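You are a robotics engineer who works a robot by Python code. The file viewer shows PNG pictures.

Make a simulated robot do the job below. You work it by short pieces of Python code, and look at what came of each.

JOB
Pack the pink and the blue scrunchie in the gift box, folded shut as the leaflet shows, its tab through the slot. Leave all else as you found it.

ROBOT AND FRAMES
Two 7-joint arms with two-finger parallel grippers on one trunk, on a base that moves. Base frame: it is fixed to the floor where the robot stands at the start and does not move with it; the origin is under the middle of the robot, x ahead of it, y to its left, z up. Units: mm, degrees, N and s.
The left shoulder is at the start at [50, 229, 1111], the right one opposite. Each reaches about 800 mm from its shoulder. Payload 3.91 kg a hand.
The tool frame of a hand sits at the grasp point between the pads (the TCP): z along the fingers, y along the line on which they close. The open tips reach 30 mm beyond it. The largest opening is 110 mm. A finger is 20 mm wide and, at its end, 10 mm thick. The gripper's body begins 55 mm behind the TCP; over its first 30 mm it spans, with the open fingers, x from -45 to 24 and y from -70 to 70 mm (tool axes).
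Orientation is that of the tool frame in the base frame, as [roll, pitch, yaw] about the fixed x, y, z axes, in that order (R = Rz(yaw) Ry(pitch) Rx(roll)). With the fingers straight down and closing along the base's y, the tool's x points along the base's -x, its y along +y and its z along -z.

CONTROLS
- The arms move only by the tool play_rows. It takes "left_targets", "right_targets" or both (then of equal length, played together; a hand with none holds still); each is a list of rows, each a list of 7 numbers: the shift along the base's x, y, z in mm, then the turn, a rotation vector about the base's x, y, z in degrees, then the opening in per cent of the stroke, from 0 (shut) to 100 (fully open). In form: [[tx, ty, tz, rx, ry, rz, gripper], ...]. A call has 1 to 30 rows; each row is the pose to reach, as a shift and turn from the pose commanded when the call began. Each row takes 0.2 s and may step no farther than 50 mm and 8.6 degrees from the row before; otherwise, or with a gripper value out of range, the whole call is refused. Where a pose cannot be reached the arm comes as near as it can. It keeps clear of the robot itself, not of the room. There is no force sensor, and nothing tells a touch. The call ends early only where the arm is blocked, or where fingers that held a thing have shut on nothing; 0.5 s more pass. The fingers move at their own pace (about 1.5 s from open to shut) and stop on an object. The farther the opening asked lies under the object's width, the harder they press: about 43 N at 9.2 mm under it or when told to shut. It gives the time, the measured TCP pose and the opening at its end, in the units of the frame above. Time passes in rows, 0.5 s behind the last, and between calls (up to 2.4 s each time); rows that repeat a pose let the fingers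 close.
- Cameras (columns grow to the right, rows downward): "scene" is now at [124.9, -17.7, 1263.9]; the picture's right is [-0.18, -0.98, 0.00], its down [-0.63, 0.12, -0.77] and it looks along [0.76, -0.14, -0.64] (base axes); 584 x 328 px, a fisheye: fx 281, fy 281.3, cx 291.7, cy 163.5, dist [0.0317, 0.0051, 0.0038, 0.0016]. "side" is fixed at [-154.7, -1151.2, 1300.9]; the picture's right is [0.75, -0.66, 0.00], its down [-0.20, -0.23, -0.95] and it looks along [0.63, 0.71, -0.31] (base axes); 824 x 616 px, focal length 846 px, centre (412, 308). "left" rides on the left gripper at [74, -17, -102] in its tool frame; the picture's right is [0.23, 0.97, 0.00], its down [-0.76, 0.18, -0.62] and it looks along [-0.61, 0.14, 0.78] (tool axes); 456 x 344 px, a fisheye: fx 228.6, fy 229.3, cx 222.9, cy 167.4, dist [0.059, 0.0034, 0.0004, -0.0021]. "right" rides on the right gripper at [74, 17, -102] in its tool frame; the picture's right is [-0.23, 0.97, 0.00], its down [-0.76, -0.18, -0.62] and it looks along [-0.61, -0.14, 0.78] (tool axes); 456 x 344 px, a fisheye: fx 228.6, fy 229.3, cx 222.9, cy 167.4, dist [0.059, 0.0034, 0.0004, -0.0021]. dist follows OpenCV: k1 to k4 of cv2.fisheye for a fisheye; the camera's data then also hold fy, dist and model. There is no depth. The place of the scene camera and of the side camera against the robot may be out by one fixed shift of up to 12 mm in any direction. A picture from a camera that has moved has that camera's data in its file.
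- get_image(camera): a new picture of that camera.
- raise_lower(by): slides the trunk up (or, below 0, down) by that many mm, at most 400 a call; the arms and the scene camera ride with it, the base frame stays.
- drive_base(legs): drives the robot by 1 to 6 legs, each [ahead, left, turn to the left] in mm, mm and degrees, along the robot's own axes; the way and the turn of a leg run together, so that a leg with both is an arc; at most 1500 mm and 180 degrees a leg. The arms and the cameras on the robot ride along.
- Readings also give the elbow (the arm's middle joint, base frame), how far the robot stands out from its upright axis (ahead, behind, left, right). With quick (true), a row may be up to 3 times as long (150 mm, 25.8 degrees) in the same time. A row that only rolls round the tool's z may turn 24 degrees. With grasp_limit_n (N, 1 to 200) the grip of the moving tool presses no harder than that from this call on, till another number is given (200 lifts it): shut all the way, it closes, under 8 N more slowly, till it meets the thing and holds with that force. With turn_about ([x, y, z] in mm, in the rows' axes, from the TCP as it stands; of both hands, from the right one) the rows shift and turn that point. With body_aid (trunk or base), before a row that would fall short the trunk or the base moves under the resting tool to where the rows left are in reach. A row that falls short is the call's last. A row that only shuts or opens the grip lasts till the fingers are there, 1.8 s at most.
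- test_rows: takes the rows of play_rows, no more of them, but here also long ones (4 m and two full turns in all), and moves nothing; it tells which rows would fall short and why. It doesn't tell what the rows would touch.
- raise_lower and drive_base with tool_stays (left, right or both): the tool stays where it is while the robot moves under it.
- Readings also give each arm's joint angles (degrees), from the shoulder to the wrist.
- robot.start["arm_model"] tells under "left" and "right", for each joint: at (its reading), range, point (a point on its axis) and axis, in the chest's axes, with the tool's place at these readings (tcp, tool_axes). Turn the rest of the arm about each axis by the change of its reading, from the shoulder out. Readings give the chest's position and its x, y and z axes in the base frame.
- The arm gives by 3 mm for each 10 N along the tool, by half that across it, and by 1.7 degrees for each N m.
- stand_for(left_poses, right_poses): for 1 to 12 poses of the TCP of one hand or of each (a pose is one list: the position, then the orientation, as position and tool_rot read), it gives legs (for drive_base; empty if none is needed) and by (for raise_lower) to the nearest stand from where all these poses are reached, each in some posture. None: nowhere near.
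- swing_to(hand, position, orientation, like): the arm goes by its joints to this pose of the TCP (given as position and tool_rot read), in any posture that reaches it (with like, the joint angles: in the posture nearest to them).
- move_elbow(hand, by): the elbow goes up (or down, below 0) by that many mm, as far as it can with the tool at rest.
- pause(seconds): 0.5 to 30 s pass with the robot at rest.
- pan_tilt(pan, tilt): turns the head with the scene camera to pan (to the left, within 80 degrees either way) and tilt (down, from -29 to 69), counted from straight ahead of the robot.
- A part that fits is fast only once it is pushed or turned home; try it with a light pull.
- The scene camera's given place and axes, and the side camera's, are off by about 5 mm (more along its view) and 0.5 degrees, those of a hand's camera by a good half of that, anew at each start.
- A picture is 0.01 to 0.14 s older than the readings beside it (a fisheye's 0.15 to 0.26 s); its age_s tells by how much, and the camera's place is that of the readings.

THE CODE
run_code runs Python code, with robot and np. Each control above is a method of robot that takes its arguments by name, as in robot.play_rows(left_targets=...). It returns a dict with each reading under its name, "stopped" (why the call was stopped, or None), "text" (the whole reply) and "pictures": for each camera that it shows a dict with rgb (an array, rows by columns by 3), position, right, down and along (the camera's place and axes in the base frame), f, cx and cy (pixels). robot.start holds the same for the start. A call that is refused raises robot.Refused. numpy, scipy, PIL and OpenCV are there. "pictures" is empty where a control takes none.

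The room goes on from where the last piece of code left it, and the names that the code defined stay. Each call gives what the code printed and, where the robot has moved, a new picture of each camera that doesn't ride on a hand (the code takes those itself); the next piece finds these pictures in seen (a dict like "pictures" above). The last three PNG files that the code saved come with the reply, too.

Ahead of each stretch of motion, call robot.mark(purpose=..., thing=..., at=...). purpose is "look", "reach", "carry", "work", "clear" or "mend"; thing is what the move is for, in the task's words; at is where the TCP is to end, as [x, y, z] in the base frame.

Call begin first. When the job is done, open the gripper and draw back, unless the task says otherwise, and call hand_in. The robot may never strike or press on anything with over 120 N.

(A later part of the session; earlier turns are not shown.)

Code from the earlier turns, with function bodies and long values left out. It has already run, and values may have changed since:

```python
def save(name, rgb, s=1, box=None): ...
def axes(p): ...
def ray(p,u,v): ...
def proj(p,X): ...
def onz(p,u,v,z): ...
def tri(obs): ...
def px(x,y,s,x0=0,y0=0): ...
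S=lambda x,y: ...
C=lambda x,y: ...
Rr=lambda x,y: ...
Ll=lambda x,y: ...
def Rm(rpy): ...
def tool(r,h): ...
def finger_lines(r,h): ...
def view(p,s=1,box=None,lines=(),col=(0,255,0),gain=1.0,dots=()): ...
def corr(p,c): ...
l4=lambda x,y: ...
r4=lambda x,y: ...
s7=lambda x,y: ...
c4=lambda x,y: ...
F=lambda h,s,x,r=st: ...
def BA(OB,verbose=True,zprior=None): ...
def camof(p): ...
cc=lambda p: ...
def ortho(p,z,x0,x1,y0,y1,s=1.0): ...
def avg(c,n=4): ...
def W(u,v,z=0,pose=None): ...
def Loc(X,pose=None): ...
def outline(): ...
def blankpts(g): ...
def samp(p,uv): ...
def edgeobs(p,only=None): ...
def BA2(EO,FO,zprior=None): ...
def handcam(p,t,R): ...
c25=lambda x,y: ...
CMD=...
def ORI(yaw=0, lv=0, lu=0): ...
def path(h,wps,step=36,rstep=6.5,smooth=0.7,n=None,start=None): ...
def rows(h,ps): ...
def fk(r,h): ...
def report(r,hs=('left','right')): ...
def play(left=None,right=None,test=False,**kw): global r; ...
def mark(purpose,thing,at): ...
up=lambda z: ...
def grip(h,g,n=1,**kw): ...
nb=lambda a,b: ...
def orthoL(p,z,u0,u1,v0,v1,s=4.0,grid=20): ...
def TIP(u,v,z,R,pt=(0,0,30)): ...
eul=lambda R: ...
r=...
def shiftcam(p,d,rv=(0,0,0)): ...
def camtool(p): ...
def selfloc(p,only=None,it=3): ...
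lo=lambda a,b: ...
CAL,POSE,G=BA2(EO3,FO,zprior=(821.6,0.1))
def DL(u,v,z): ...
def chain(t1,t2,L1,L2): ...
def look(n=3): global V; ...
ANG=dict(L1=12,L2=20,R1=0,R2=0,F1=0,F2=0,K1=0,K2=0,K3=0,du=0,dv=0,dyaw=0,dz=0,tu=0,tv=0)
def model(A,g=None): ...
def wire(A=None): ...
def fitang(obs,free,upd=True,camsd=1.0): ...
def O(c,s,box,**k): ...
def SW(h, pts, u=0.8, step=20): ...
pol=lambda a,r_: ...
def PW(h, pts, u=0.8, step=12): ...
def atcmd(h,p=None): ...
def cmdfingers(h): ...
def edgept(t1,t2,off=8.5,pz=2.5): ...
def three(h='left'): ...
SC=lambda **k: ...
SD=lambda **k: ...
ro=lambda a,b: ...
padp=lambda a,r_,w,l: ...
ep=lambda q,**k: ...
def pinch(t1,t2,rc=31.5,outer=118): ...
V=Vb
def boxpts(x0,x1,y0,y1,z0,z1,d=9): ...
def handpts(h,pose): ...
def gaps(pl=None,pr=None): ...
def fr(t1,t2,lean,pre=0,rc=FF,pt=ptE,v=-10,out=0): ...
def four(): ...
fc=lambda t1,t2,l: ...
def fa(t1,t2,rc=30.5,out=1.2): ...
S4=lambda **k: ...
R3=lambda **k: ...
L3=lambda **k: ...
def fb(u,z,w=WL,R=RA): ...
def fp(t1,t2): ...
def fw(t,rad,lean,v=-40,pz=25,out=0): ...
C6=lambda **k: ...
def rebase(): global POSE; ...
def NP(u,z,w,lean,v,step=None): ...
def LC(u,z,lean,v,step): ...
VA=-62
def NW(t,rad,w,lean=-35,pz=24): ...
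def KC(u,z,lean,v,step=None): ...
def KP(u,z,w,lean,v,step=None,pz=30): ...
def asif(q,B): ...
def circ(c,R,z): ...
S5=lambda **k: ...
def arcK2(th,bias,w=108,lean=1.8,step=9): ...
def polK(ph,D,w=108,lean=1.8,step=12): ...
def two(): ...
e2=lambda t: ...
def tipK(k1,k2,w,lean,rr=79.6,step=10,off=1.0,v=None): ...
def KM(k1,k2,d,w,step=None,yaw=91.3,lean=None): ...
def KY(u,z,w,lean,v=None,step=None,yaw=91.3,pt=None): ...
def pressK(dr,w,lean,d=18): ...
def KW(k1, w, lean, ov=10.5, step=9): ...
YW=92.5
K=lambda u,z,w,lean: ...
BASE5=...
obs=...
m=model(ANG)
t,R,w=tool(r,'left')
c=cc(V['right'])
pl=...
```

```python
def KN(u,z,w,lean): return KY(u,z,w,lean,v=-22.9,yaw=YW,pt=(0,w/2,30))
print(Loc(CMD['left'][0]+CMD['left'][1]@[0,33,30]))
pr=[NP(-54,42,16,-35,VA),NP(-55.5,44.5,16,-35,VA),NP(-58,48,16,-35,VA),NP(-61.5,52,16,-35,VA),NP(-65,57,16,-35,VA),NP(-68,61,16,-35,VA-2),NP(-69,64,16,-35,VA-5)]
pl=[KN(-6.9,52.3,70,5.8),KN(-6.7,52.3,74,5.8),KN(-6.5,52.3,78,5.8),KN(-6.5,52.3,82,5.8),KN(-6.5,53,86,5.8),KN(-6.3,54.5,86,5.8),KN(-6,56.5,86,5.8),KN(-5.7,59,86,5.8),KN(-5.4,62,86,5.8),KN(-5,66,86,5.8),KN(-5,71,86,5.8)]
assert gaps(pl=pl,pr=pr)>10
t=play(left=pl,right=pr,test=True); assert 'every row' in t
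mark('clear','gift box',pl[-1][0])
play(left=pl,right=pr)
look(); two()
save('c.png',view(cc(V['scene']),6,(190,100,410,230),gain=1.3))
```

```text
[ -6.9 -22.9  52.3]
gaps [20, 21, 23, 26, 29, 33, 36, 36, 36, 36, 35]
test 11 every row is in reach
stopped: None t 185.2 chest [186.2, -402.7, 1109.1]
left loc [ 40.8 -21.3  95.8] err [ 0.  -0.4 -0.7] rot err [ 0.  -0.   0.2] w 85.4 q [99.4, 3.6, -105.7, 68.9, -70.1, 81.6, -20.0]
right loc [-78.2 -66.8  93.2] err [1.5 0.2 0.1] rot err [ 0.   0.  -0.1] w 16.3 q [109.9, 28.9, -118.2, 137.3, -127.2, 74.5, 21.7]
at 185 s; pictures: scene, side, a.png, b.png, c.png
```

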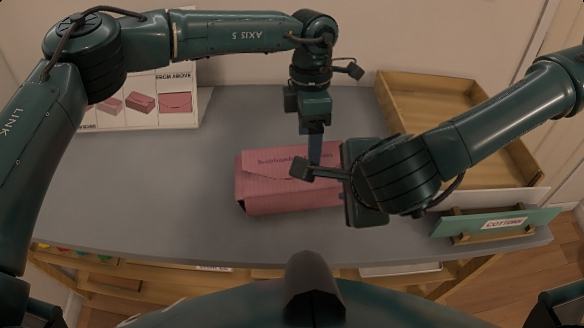

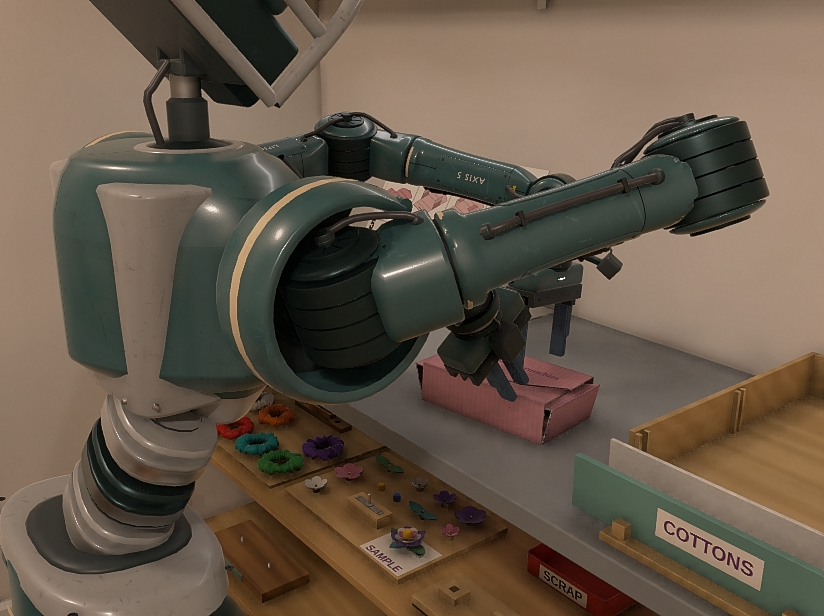

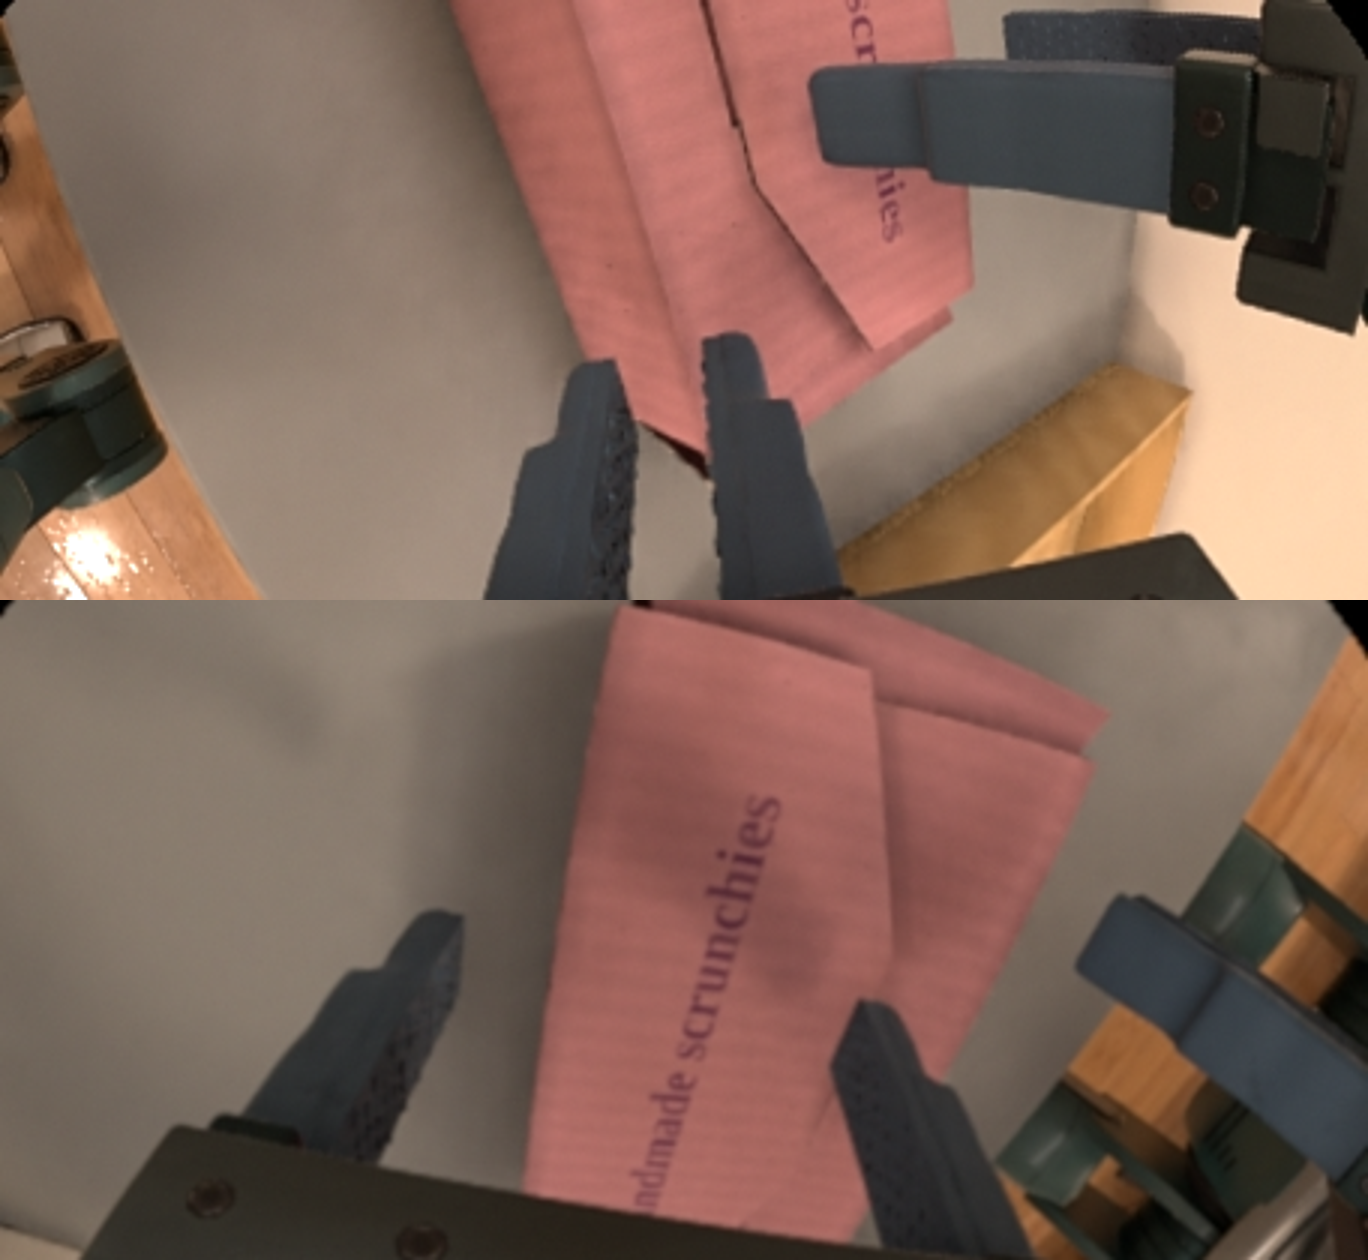

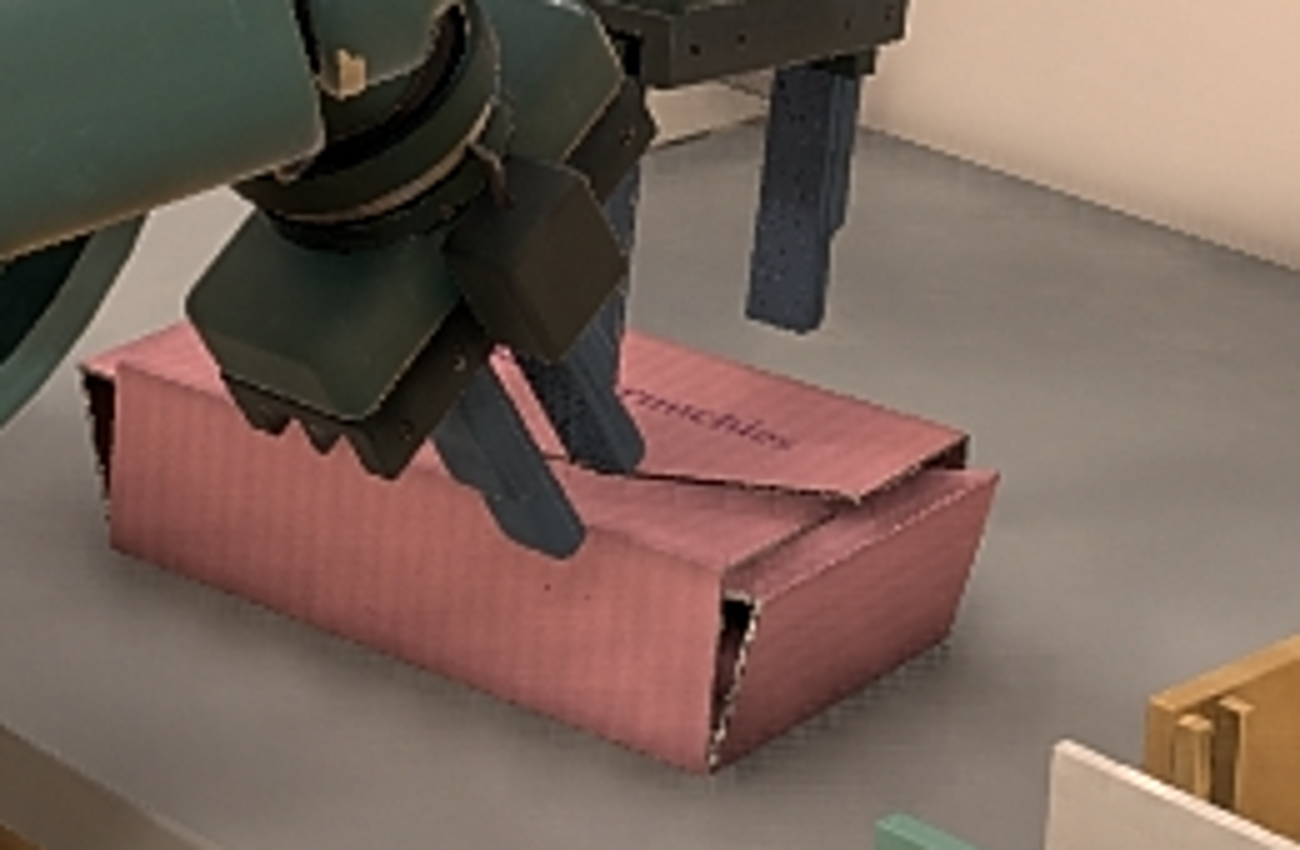

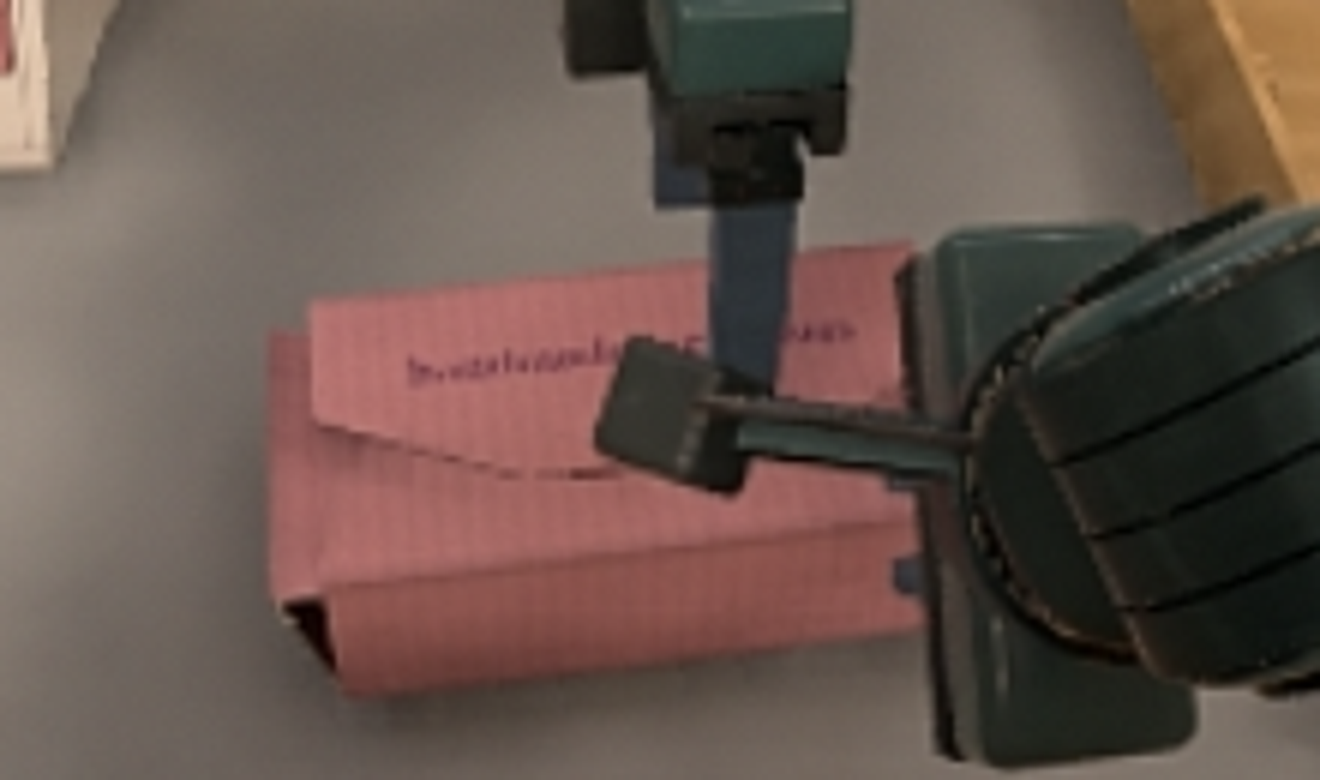

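```python
ANG.update(K1=88,K2=93,K3=88)
obs=S5(B_nL=(111,548),B_nR=(708,775),F1L=(119,363),F1R=(723,571),F2R=(842,509),R1n=(762,598),R1f=(1001,473),B_fR=(950,634),L1n=(79,363),K1R=(970,436),K2R=(856,499))\
 +R3(SR=(737,126),K3R=(757,187),K2R=(873,350),K1R=(974,287),R1f=(953,320),B_nR=(636,420))\
 +L3(K2R=(872,70),K3R=(891,365),K1R=(620,5),F1R=(1096,162),R1n=(1111,116))\
 +O('scene',6,(190,100),K1L=(311,302),K2L=(312,421),K1R=(911,240),B_nL=(343,699),F1L=(320,587),L1n=(272,603),L1f=(269,333))
fitang(obs,['L1','R1','F1','F2','K1','K2','du','dv','dyaw','dz'])
m=model(ANG); print({k:np.round(Loc(m[k]),1) for k in('L1n','L1f','R1n','R1f','F1L','F1R','K1L','K1R')})
save('a.png',np.hstack([view(V['side'],14,(525,395,570,452),gain=1.8),view(V['side'],14,(405,350,450,407),gain=1.8)]))
save('b.png',view(V['left'],10,(290,10,390,90),gain=1.6))
```

```text
{'L1': 74.6, 'R1': 76.7, 'F1': 93.1, 'F2': 90.6, 'K1': 89.0, 'K2': 93.6, 'du': 1.5, 'dv': 2.1, 'dyaw': 3.0, 'dz': -0.9} res px [ 0.9  0.4  0.1  0.5  0.4  0.6  0.3  1.   0.1  0.9  2.2  1.1  1.   1.7  1.2  0.3 11.4  2.1  1.2  0.3  0.2  0.3  0.8  0.3  0.9  0.5  0.1  0.4  0.5] cam [-0.1  0.4  0.2 -0.1 -0.3  0.9  0.2 -0.3 -3.1 -0.1  0.3  0.1]
{'L1n': array([-59. , 114.1,  49.8]), 'L1f': array([ 50. , 119.7,  49.8]), 'R1n': array([ -47.1, -113.6,   50.3]), 'R1f': array([  61.8, -108. ,   50.3]), 'F1L': array([-56.8, 100.4,  53.5]), 'F1R': array([ -46.3, -101.7,   53.5]), 'K1L': array([ 53.2, 106.1,  57.6]), 'K1R': array([ 63.7, -96. ,  57.6])}
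at 185 s; pictures: a.png, b.png
```

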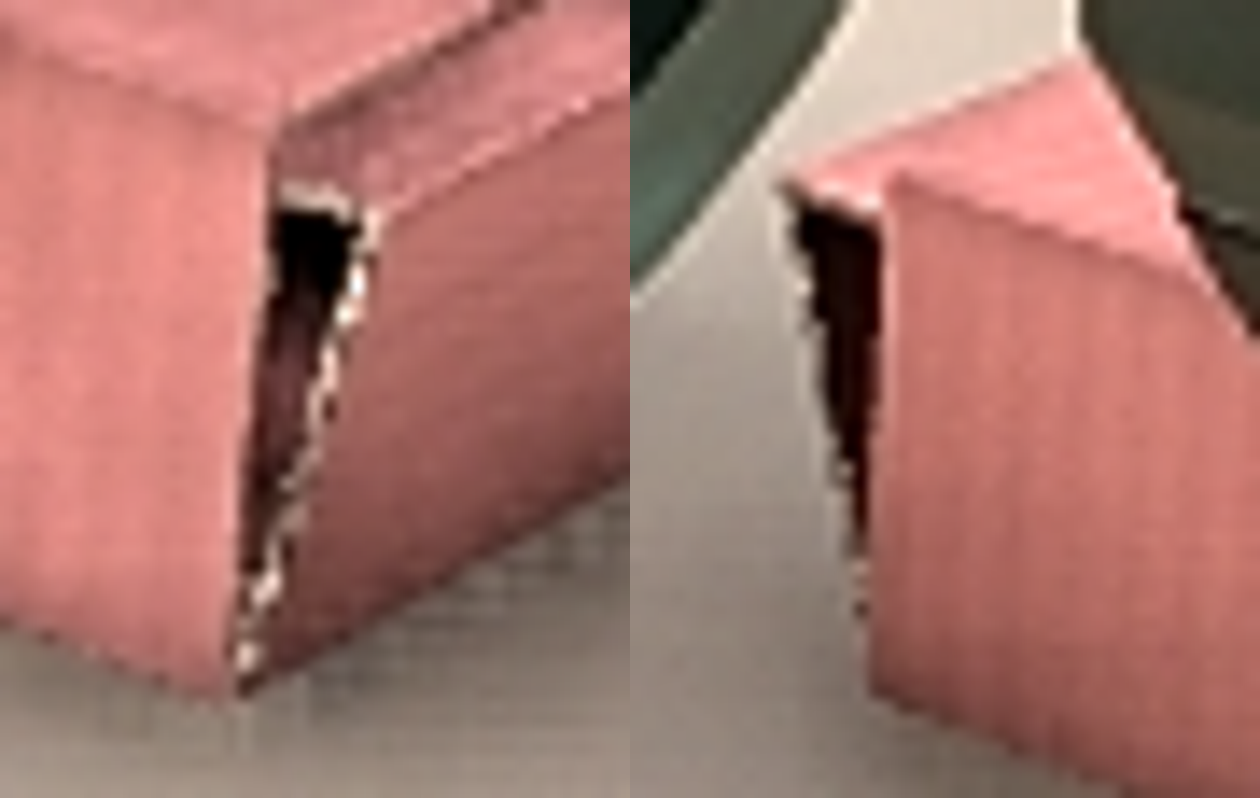

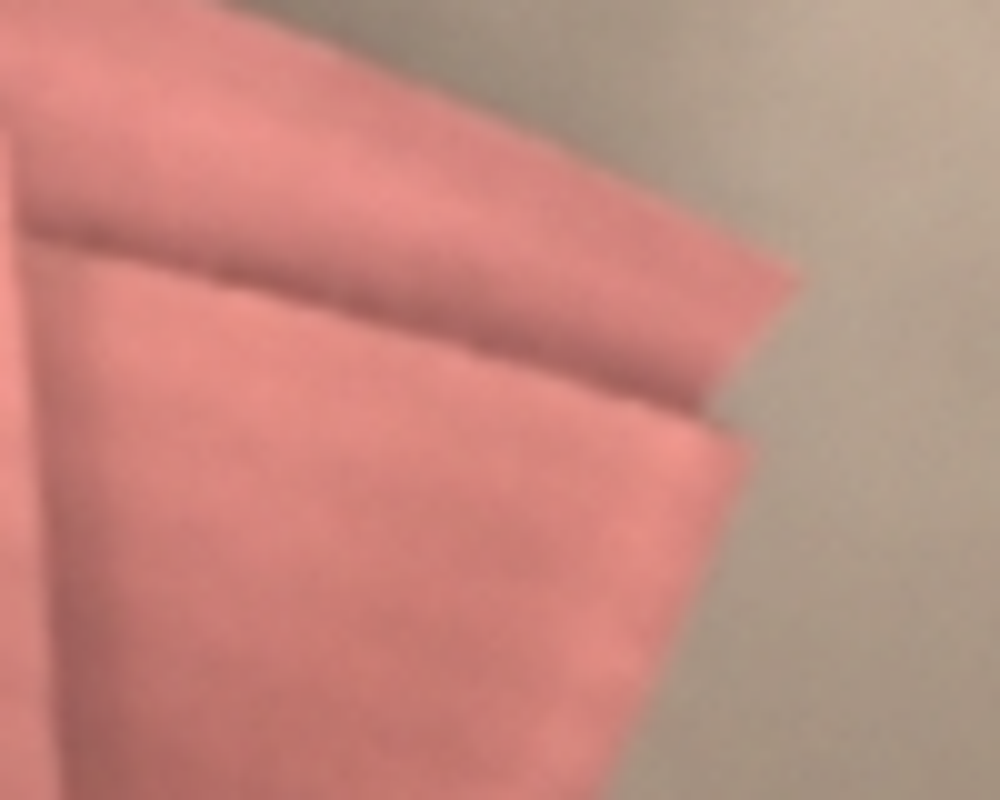

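```python
obs=[o for o in obs if not(o[0] is V['right'] and o[3]=='B_nR')]
fitang(obs,['L1','R1','F1','F2','K1','K2','du','dv','dyaw','dz']); rebase(); print(POSE)
def SQ(h,v,z,step=None,u=0,lv=15,lu=0,w=30):
    s_=1 if h=='left' else -1; R=ORI(90*s_,lv*s_,lu); q=[TIP(u,s_*v,z,R,(9.5,0,30)),R,w/1.1]; return q+[step] if step else q
pl=path('left',[SQ('left',60,78,25,u=15,lv=8,w=55),SQ('left',122,70,20),SQ('left',124,41,12)],n=14,smooth=0.6)
pr=path('right',[SQ('right',100,76,14,u=-35,lv=8,lu=-18,w=24),SQ('right',123,68,14,lu=-2),SQ('right',124,41,12)],n=14,smooth=0.6)
pl+=path('left',[SQ('left',116,41,4),SQ('left',103.5,41.7,2.5)],start=pl[-1],smooth=0.3)
pr+=path('right',[SQ('right',115,41,4.5),SQ('right',103.5,41.7,2.3)],start=pr[-1],smooth=0.3)
for h,p in (('left',pl),('right',pr)): print(h,len(p),np.round([Loc(q[0]+q[1]@[9.5,0,30]) for q in p]).astype(int).T)
assert gaps(pl=pl,pr=pr)>15
t=play(left=pl,right=pr,test=True); assert 'every row' in t
mark('reach','side walls of the gift box',pl[13][0])
play(left=pl[:14],right=pr[:14])
mark('work','side walls of the gift box',pl[-1][0])
play(left=pl[14:],right=pr[14:])
look(); two()
save('c.png',view(cc(V['scene']),6,(190,100,410,230),gain=1.3))
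```

```text
{'L1': 74.6, 'R1': 76.6, 'F1': 93.2, 'F2': 90.3, 'K1': 88.8, 'K2': 93.6, 'du': 1.3, 'dv': 2.2, 'dyaw': 2.9, 'dz': -1.0} res px [0.9 0.3 0.1 0.4 0.4 0.7 0.3 1.  0.1 0.9 2.2 0.5 1.4 1.6 1.  0.2 2.  1.1 0.3 0.4 0.3 0.8 0.4 1.  0.5 0.1 0.3 0.4] cam [-0.1  0.5  0.1  0.  -0.6  0.8  0.2 -0.2 -3.  -0.   0.3  0.2]
[ 635.5 -437.6  821.6    5. ]
left 23 [[ 35  32  28  24  19  15  11   7   4   1   0   0   0   0   0   0   0   0   0   0   0   0   0]
 [-32 -20  -1  19  39  59  76  92 107 119 123 123 124 124 123 119 116 113 111 109 107 104 103]
 [ 67  68  71  73  75  77  76  74  71  67  58  48  42  41  41  41  41  41  41  41  42  42  42]]
right 23 [[ -66  -62  -56  -49  -43  -36  -29  -20  -11   -4    0    0    0    0    0    0    0    0    0    0    0    0    0]
 [ -58  -63  -71  -80  -89  -97 -104 -110 -116 -121 -123 -124 -124 -124 -122 -118 -115 -113 -110 -108 -106 -104 -103]
 [  69   69   71   72   74   75   74   72   70   67   59   49   42   41   41   41   41   41   41   41   42   42   42]]
gaps [37, 46, 56, 42, 49, 61, 50, 63, 90, 113, 122, 123, 124, 124, 121, 114, 107, 102, 98, 93, 89, 85, 83]
test 23 every row is in reach
stopped: None t 188.4 chest [186.2, -402.7, 1109.0]
left loc [ -1.4 141.6  66.5] err [-1.4  0.7 -1. ] rot err [ 0.3  0.1 -0.1] w 31.8 q [99.8, 44.9, -109.1, 111.3, -83.1, 62.2, -18.3]
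right loc [  -0.5 -140.9   67.7] err [-0.5  0.1  0.2] rot err [ 0.  -0.4 -0. ] w 30.6 q [102.6, 40.9, -114.0, 98.0, -70.8, 62.7, -49.0]
stopped: None t 190.5 chest [186.7, -403.6, 1111.0]
left loc [ -0.4 121.6  66.1] err [-0.4  1.2 -2.1] rot err [0.6 0.2 0. ] w 31.8 q [99.3, 41.5, -108.5, 109.8, -83.3, 62.2, -16.0]
right loc [   0.2 -122.2   67.9] err [ 0.2 -1.8 -0.3] rot err [-0.   0.1 -0. ] w 30.6 q [102.4, 38.2, -113.5, 97.9, -70.8, 62.6, -46.2]
at 191 s; pictures: scene, side, a.png, b.png, c.png
```

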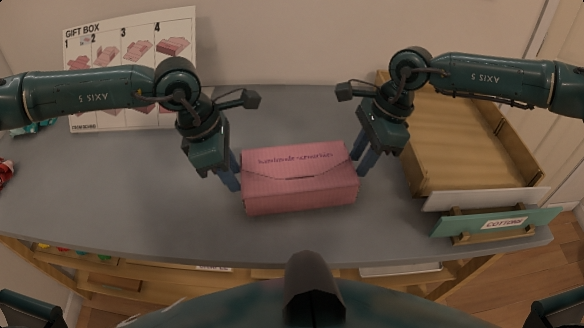

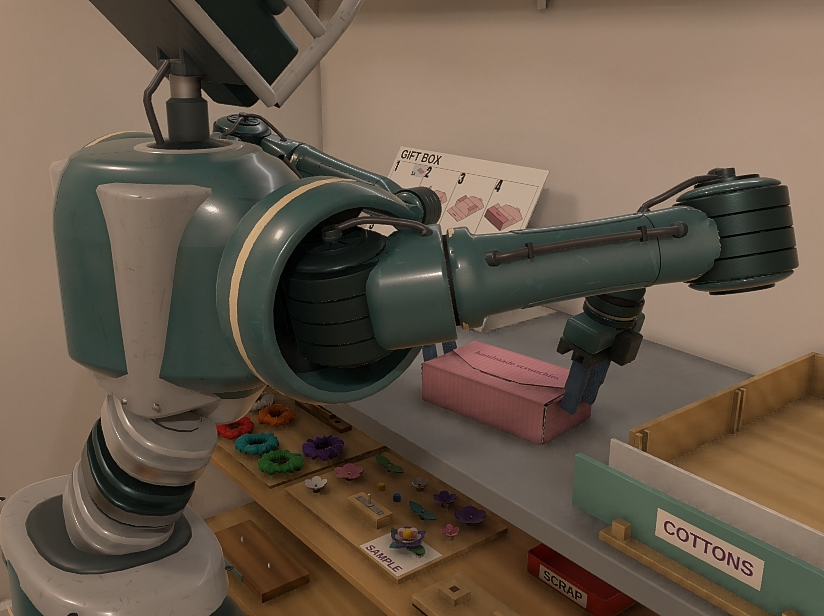

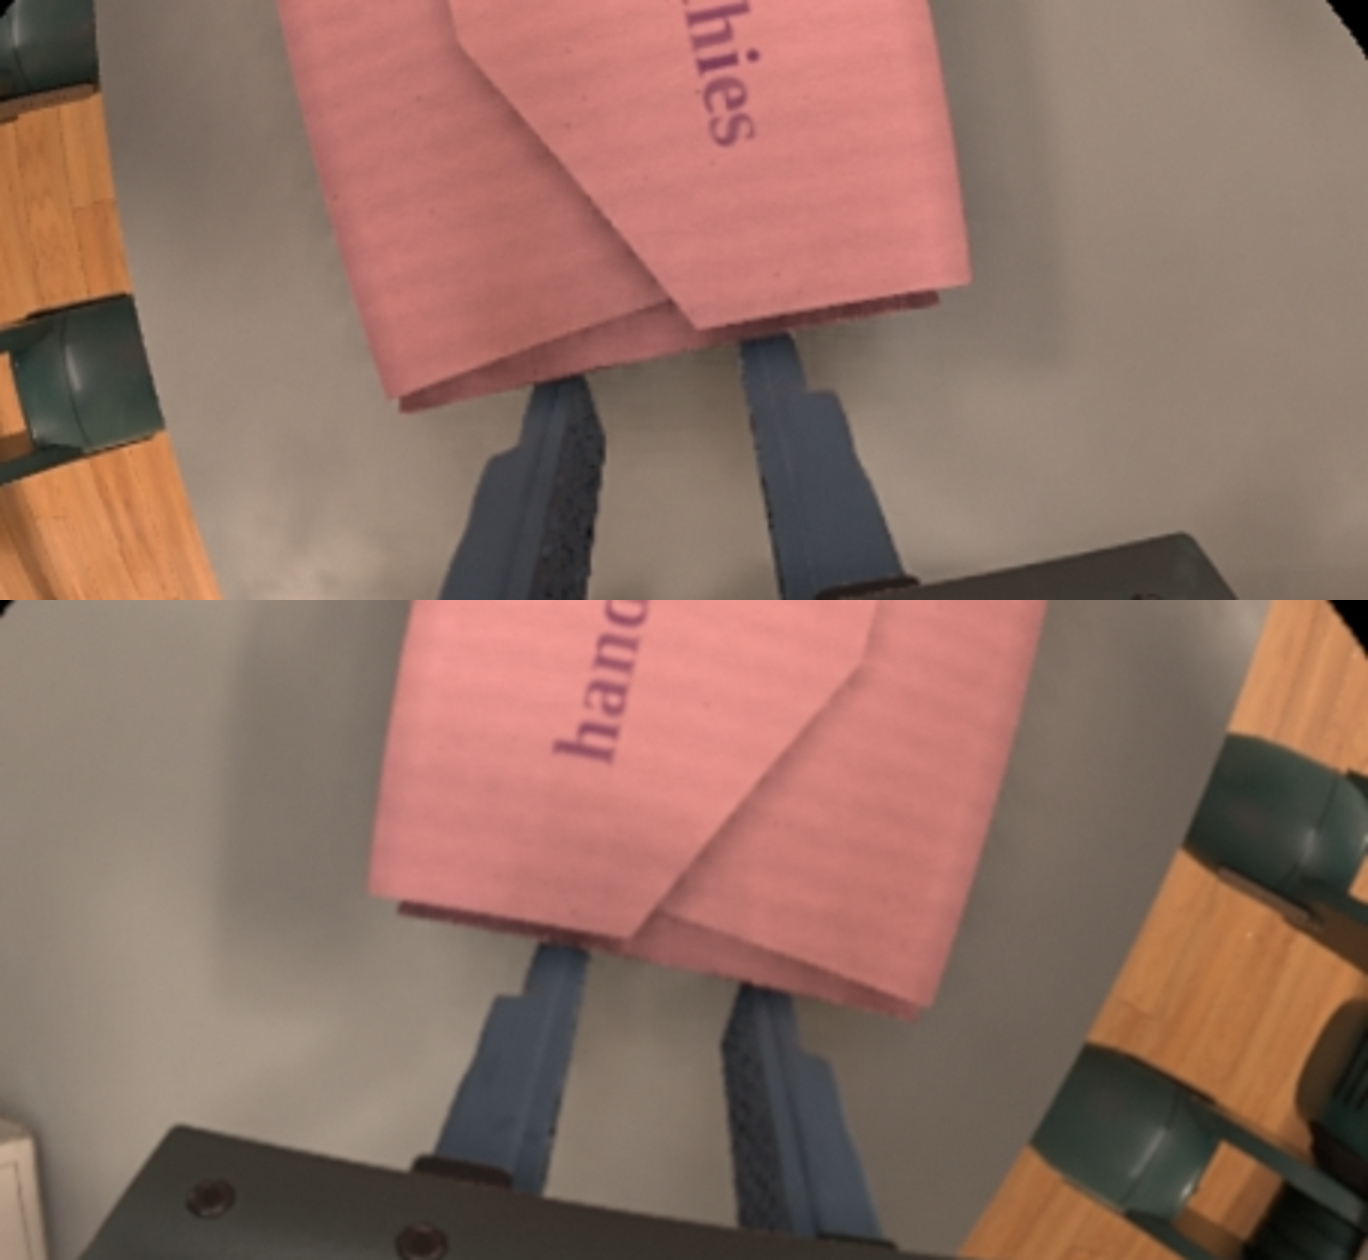

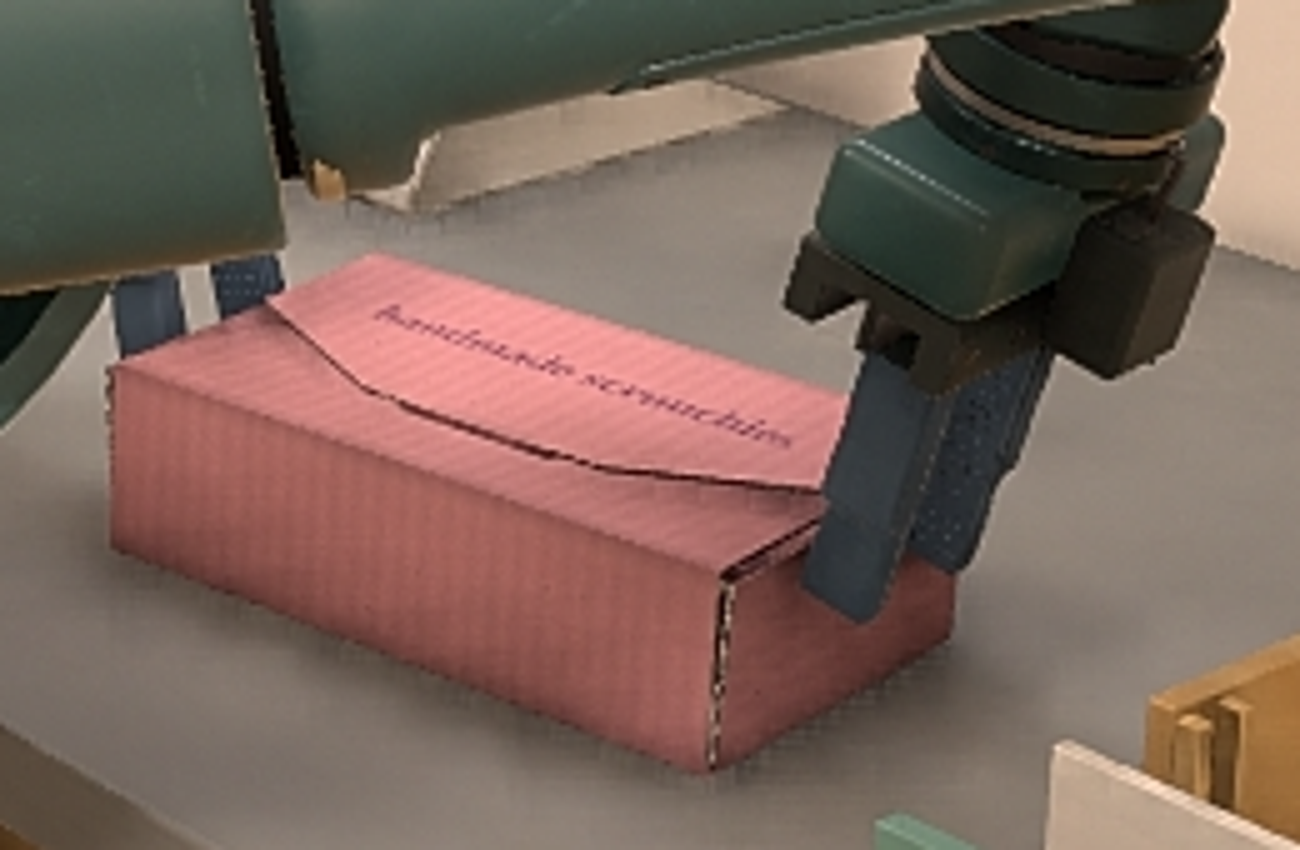

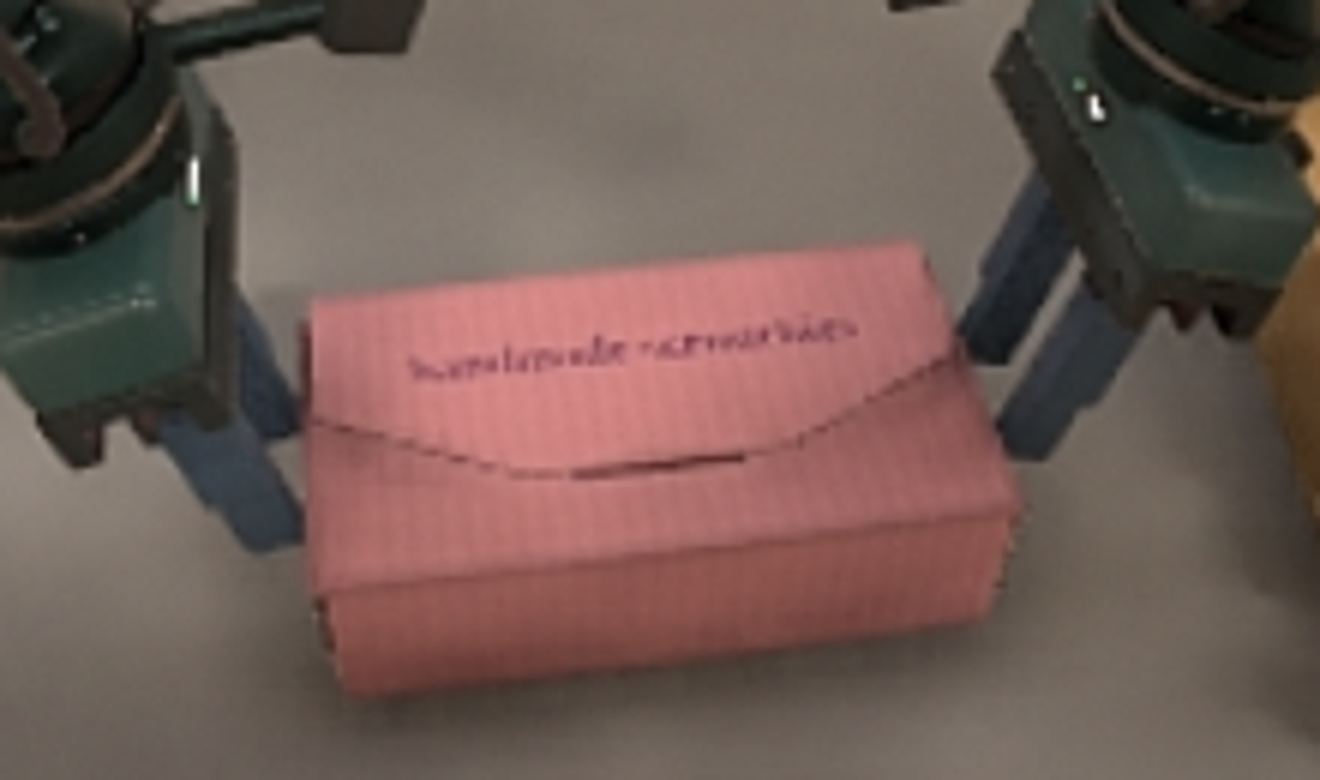

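```python
pl=path('left',[SQ('left',98.5,42,2)],smooth=0.3); pr=path('right',[SQ('right',98.5,42,2)],smooth=0.3)
mark('work','side walls of the gift box',pl[-1][0])
play(left=pl,right=pr)
look(); two()
save('c.png',view(cc(V['scene']),6,(190,100,410,230),gain=1.3))
```

```text
stopped: None t 191.6 chest [184.7, -403.6, 1111.5]
left loc [ -0.5 115.4  67.3] err [-0.5 -0.  -1.2] rot err [0.5 0.1 0. ] w 31.8 q [99.1, 40.4, -108.3, 109.3, -83.3, 62.0, -15.5]
right loc [   0.4 -115.5   69. ] err [ 0.4 -0.1  0.5] rot err [-0.   0.   0.1] w 30.6 q [102.8, 37.1, -114.2, 97.8, -70.4, 61.7, -45.8]
at 192 s; pictures: scene, side, a.png, b.png, c.png
```

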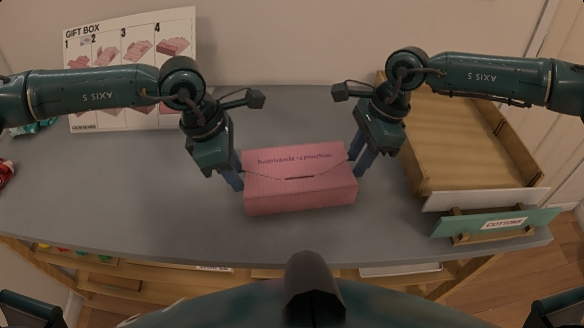

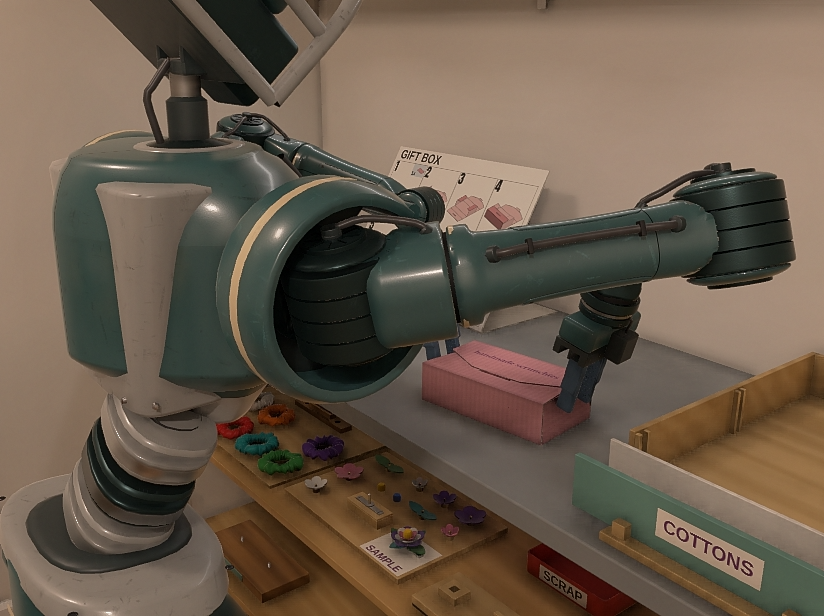

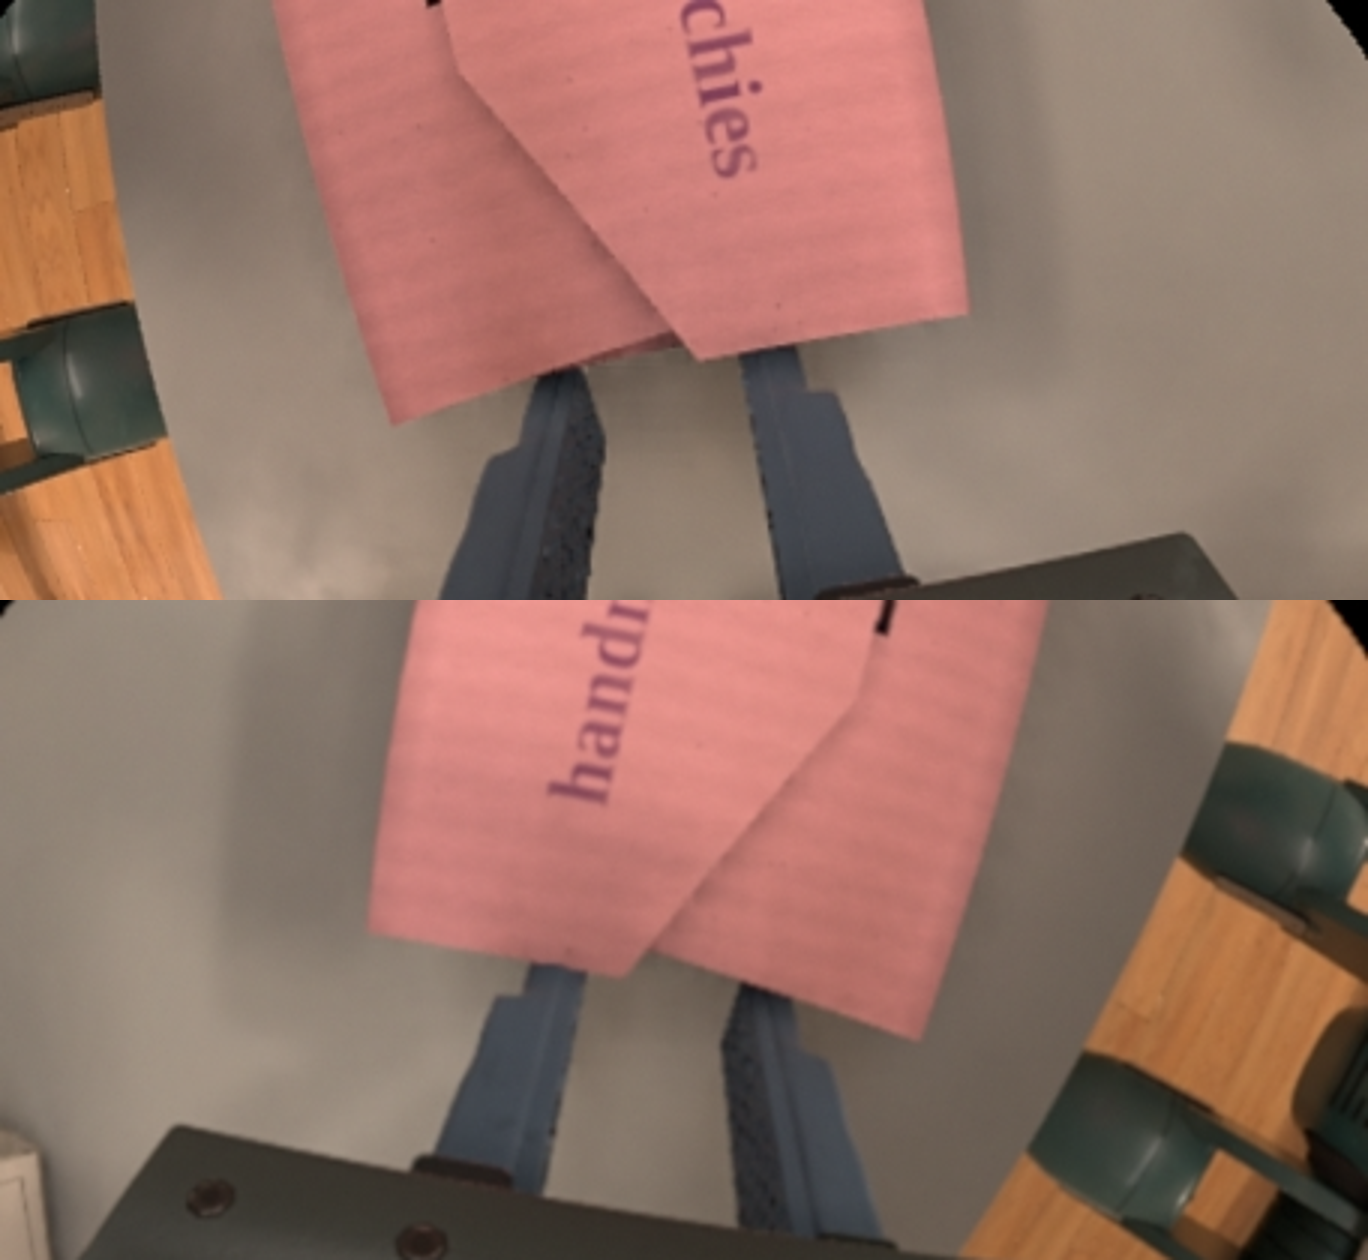

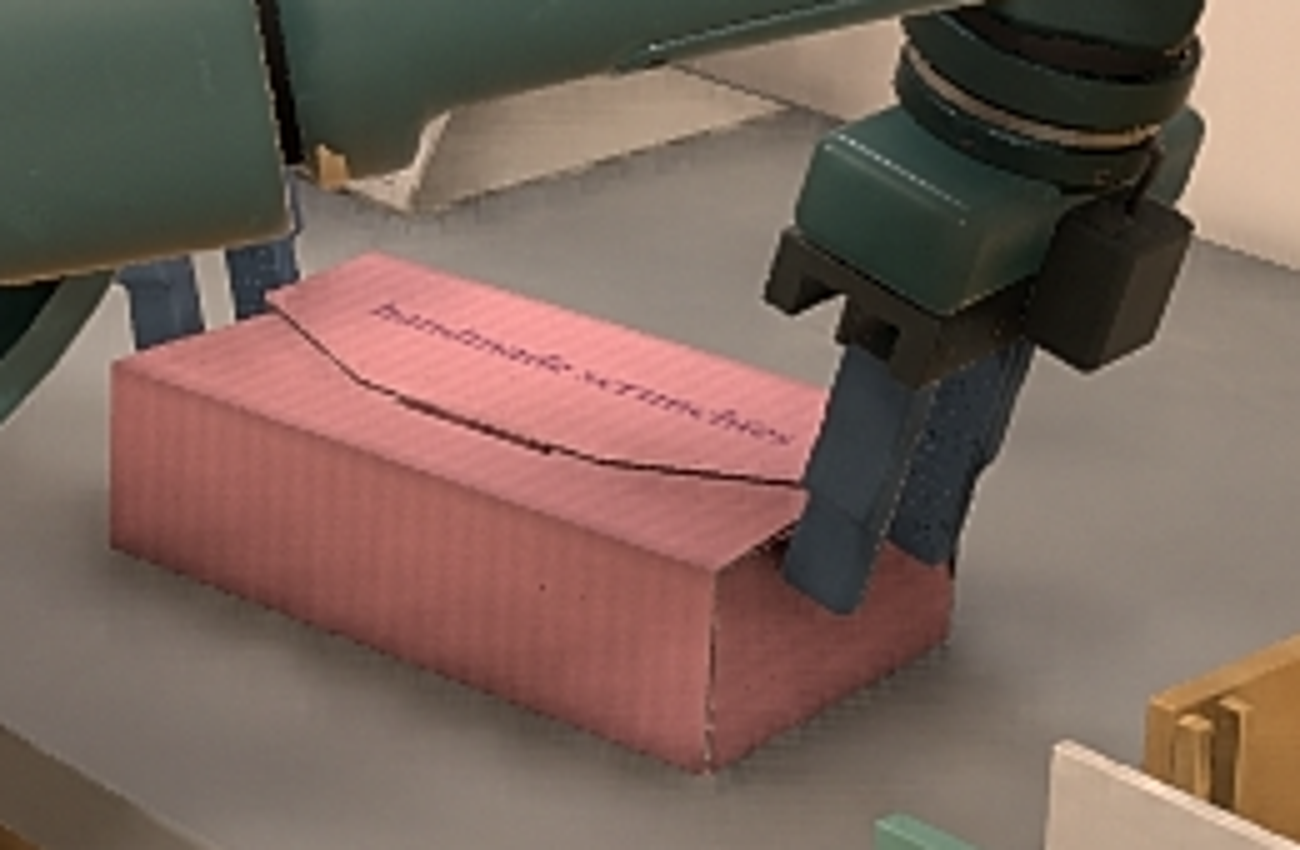

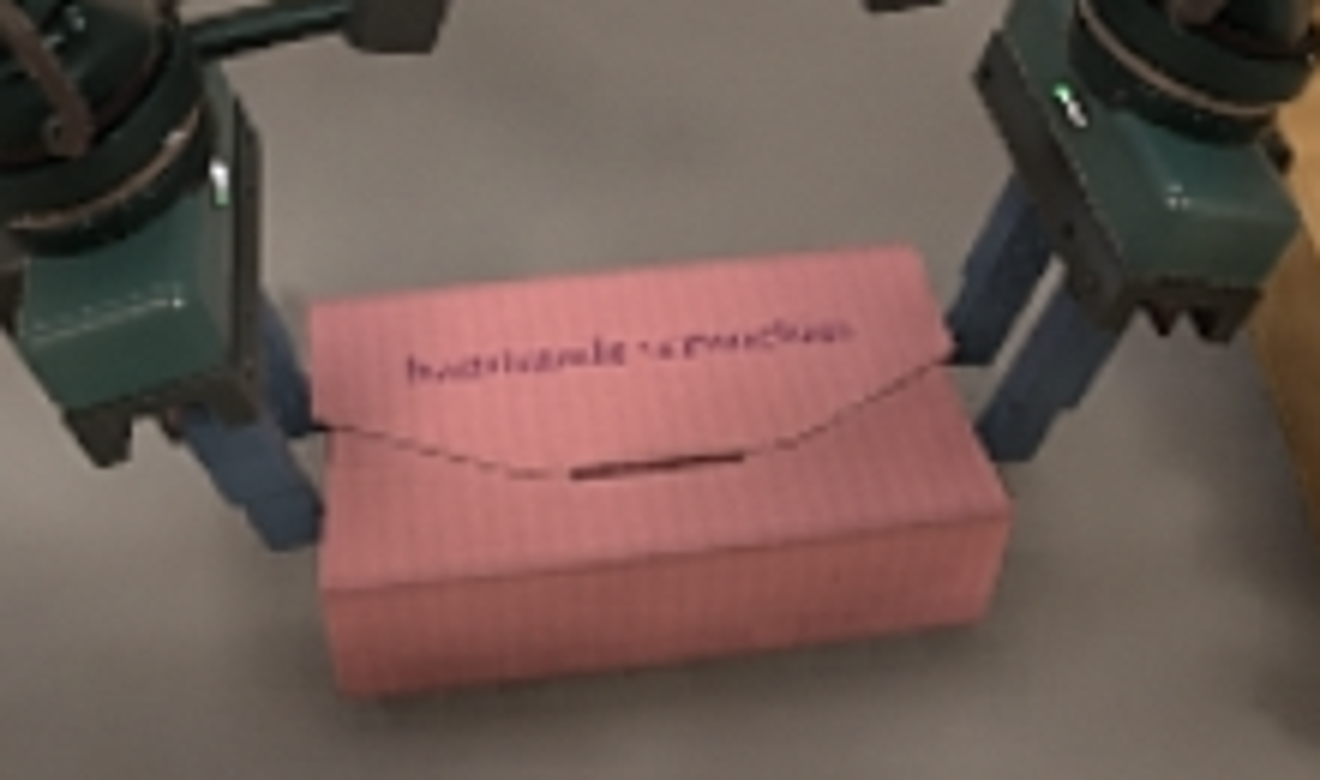

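```python
pl=path('left',[SQ('left',106,42,2.5),SQ('left',122,46,6)],smooth=0.4); pr=path('right',[SQ('right',106,42,2.5),SQ('right',122,46,6)],smooth=0.4)
mark('clear','gift box',pl[-1][0])
play(left=pl,right=pr)
look(); two(); V1=V
save('c.png',view(cc(V['scene']),6,(190,100,410,230),gain=1.3))
```

```text
stopped: None t 193.8 chest [184.8, -403.7, 1111.4]
left loc [ -0.3 139.2  71.1] err [-0.3  0.3 -1.4] rot err [0.3 0.1 0. ] w 31.8 q [99.7, 44.9, -108.2, 111.4, -82.9, 62.9, -18.1]
right loc [  -1.7 -140.    71.9] err [-1.7 -1.1 -0.6] rot err [0.2 0.2 0.2] w 30.6 q [103.0, 40.5, -113.9, 97.7, -69.9, 63.3, -49.0]
at 194 s; pictures: scene, side, a.png, b.png, c.png
```

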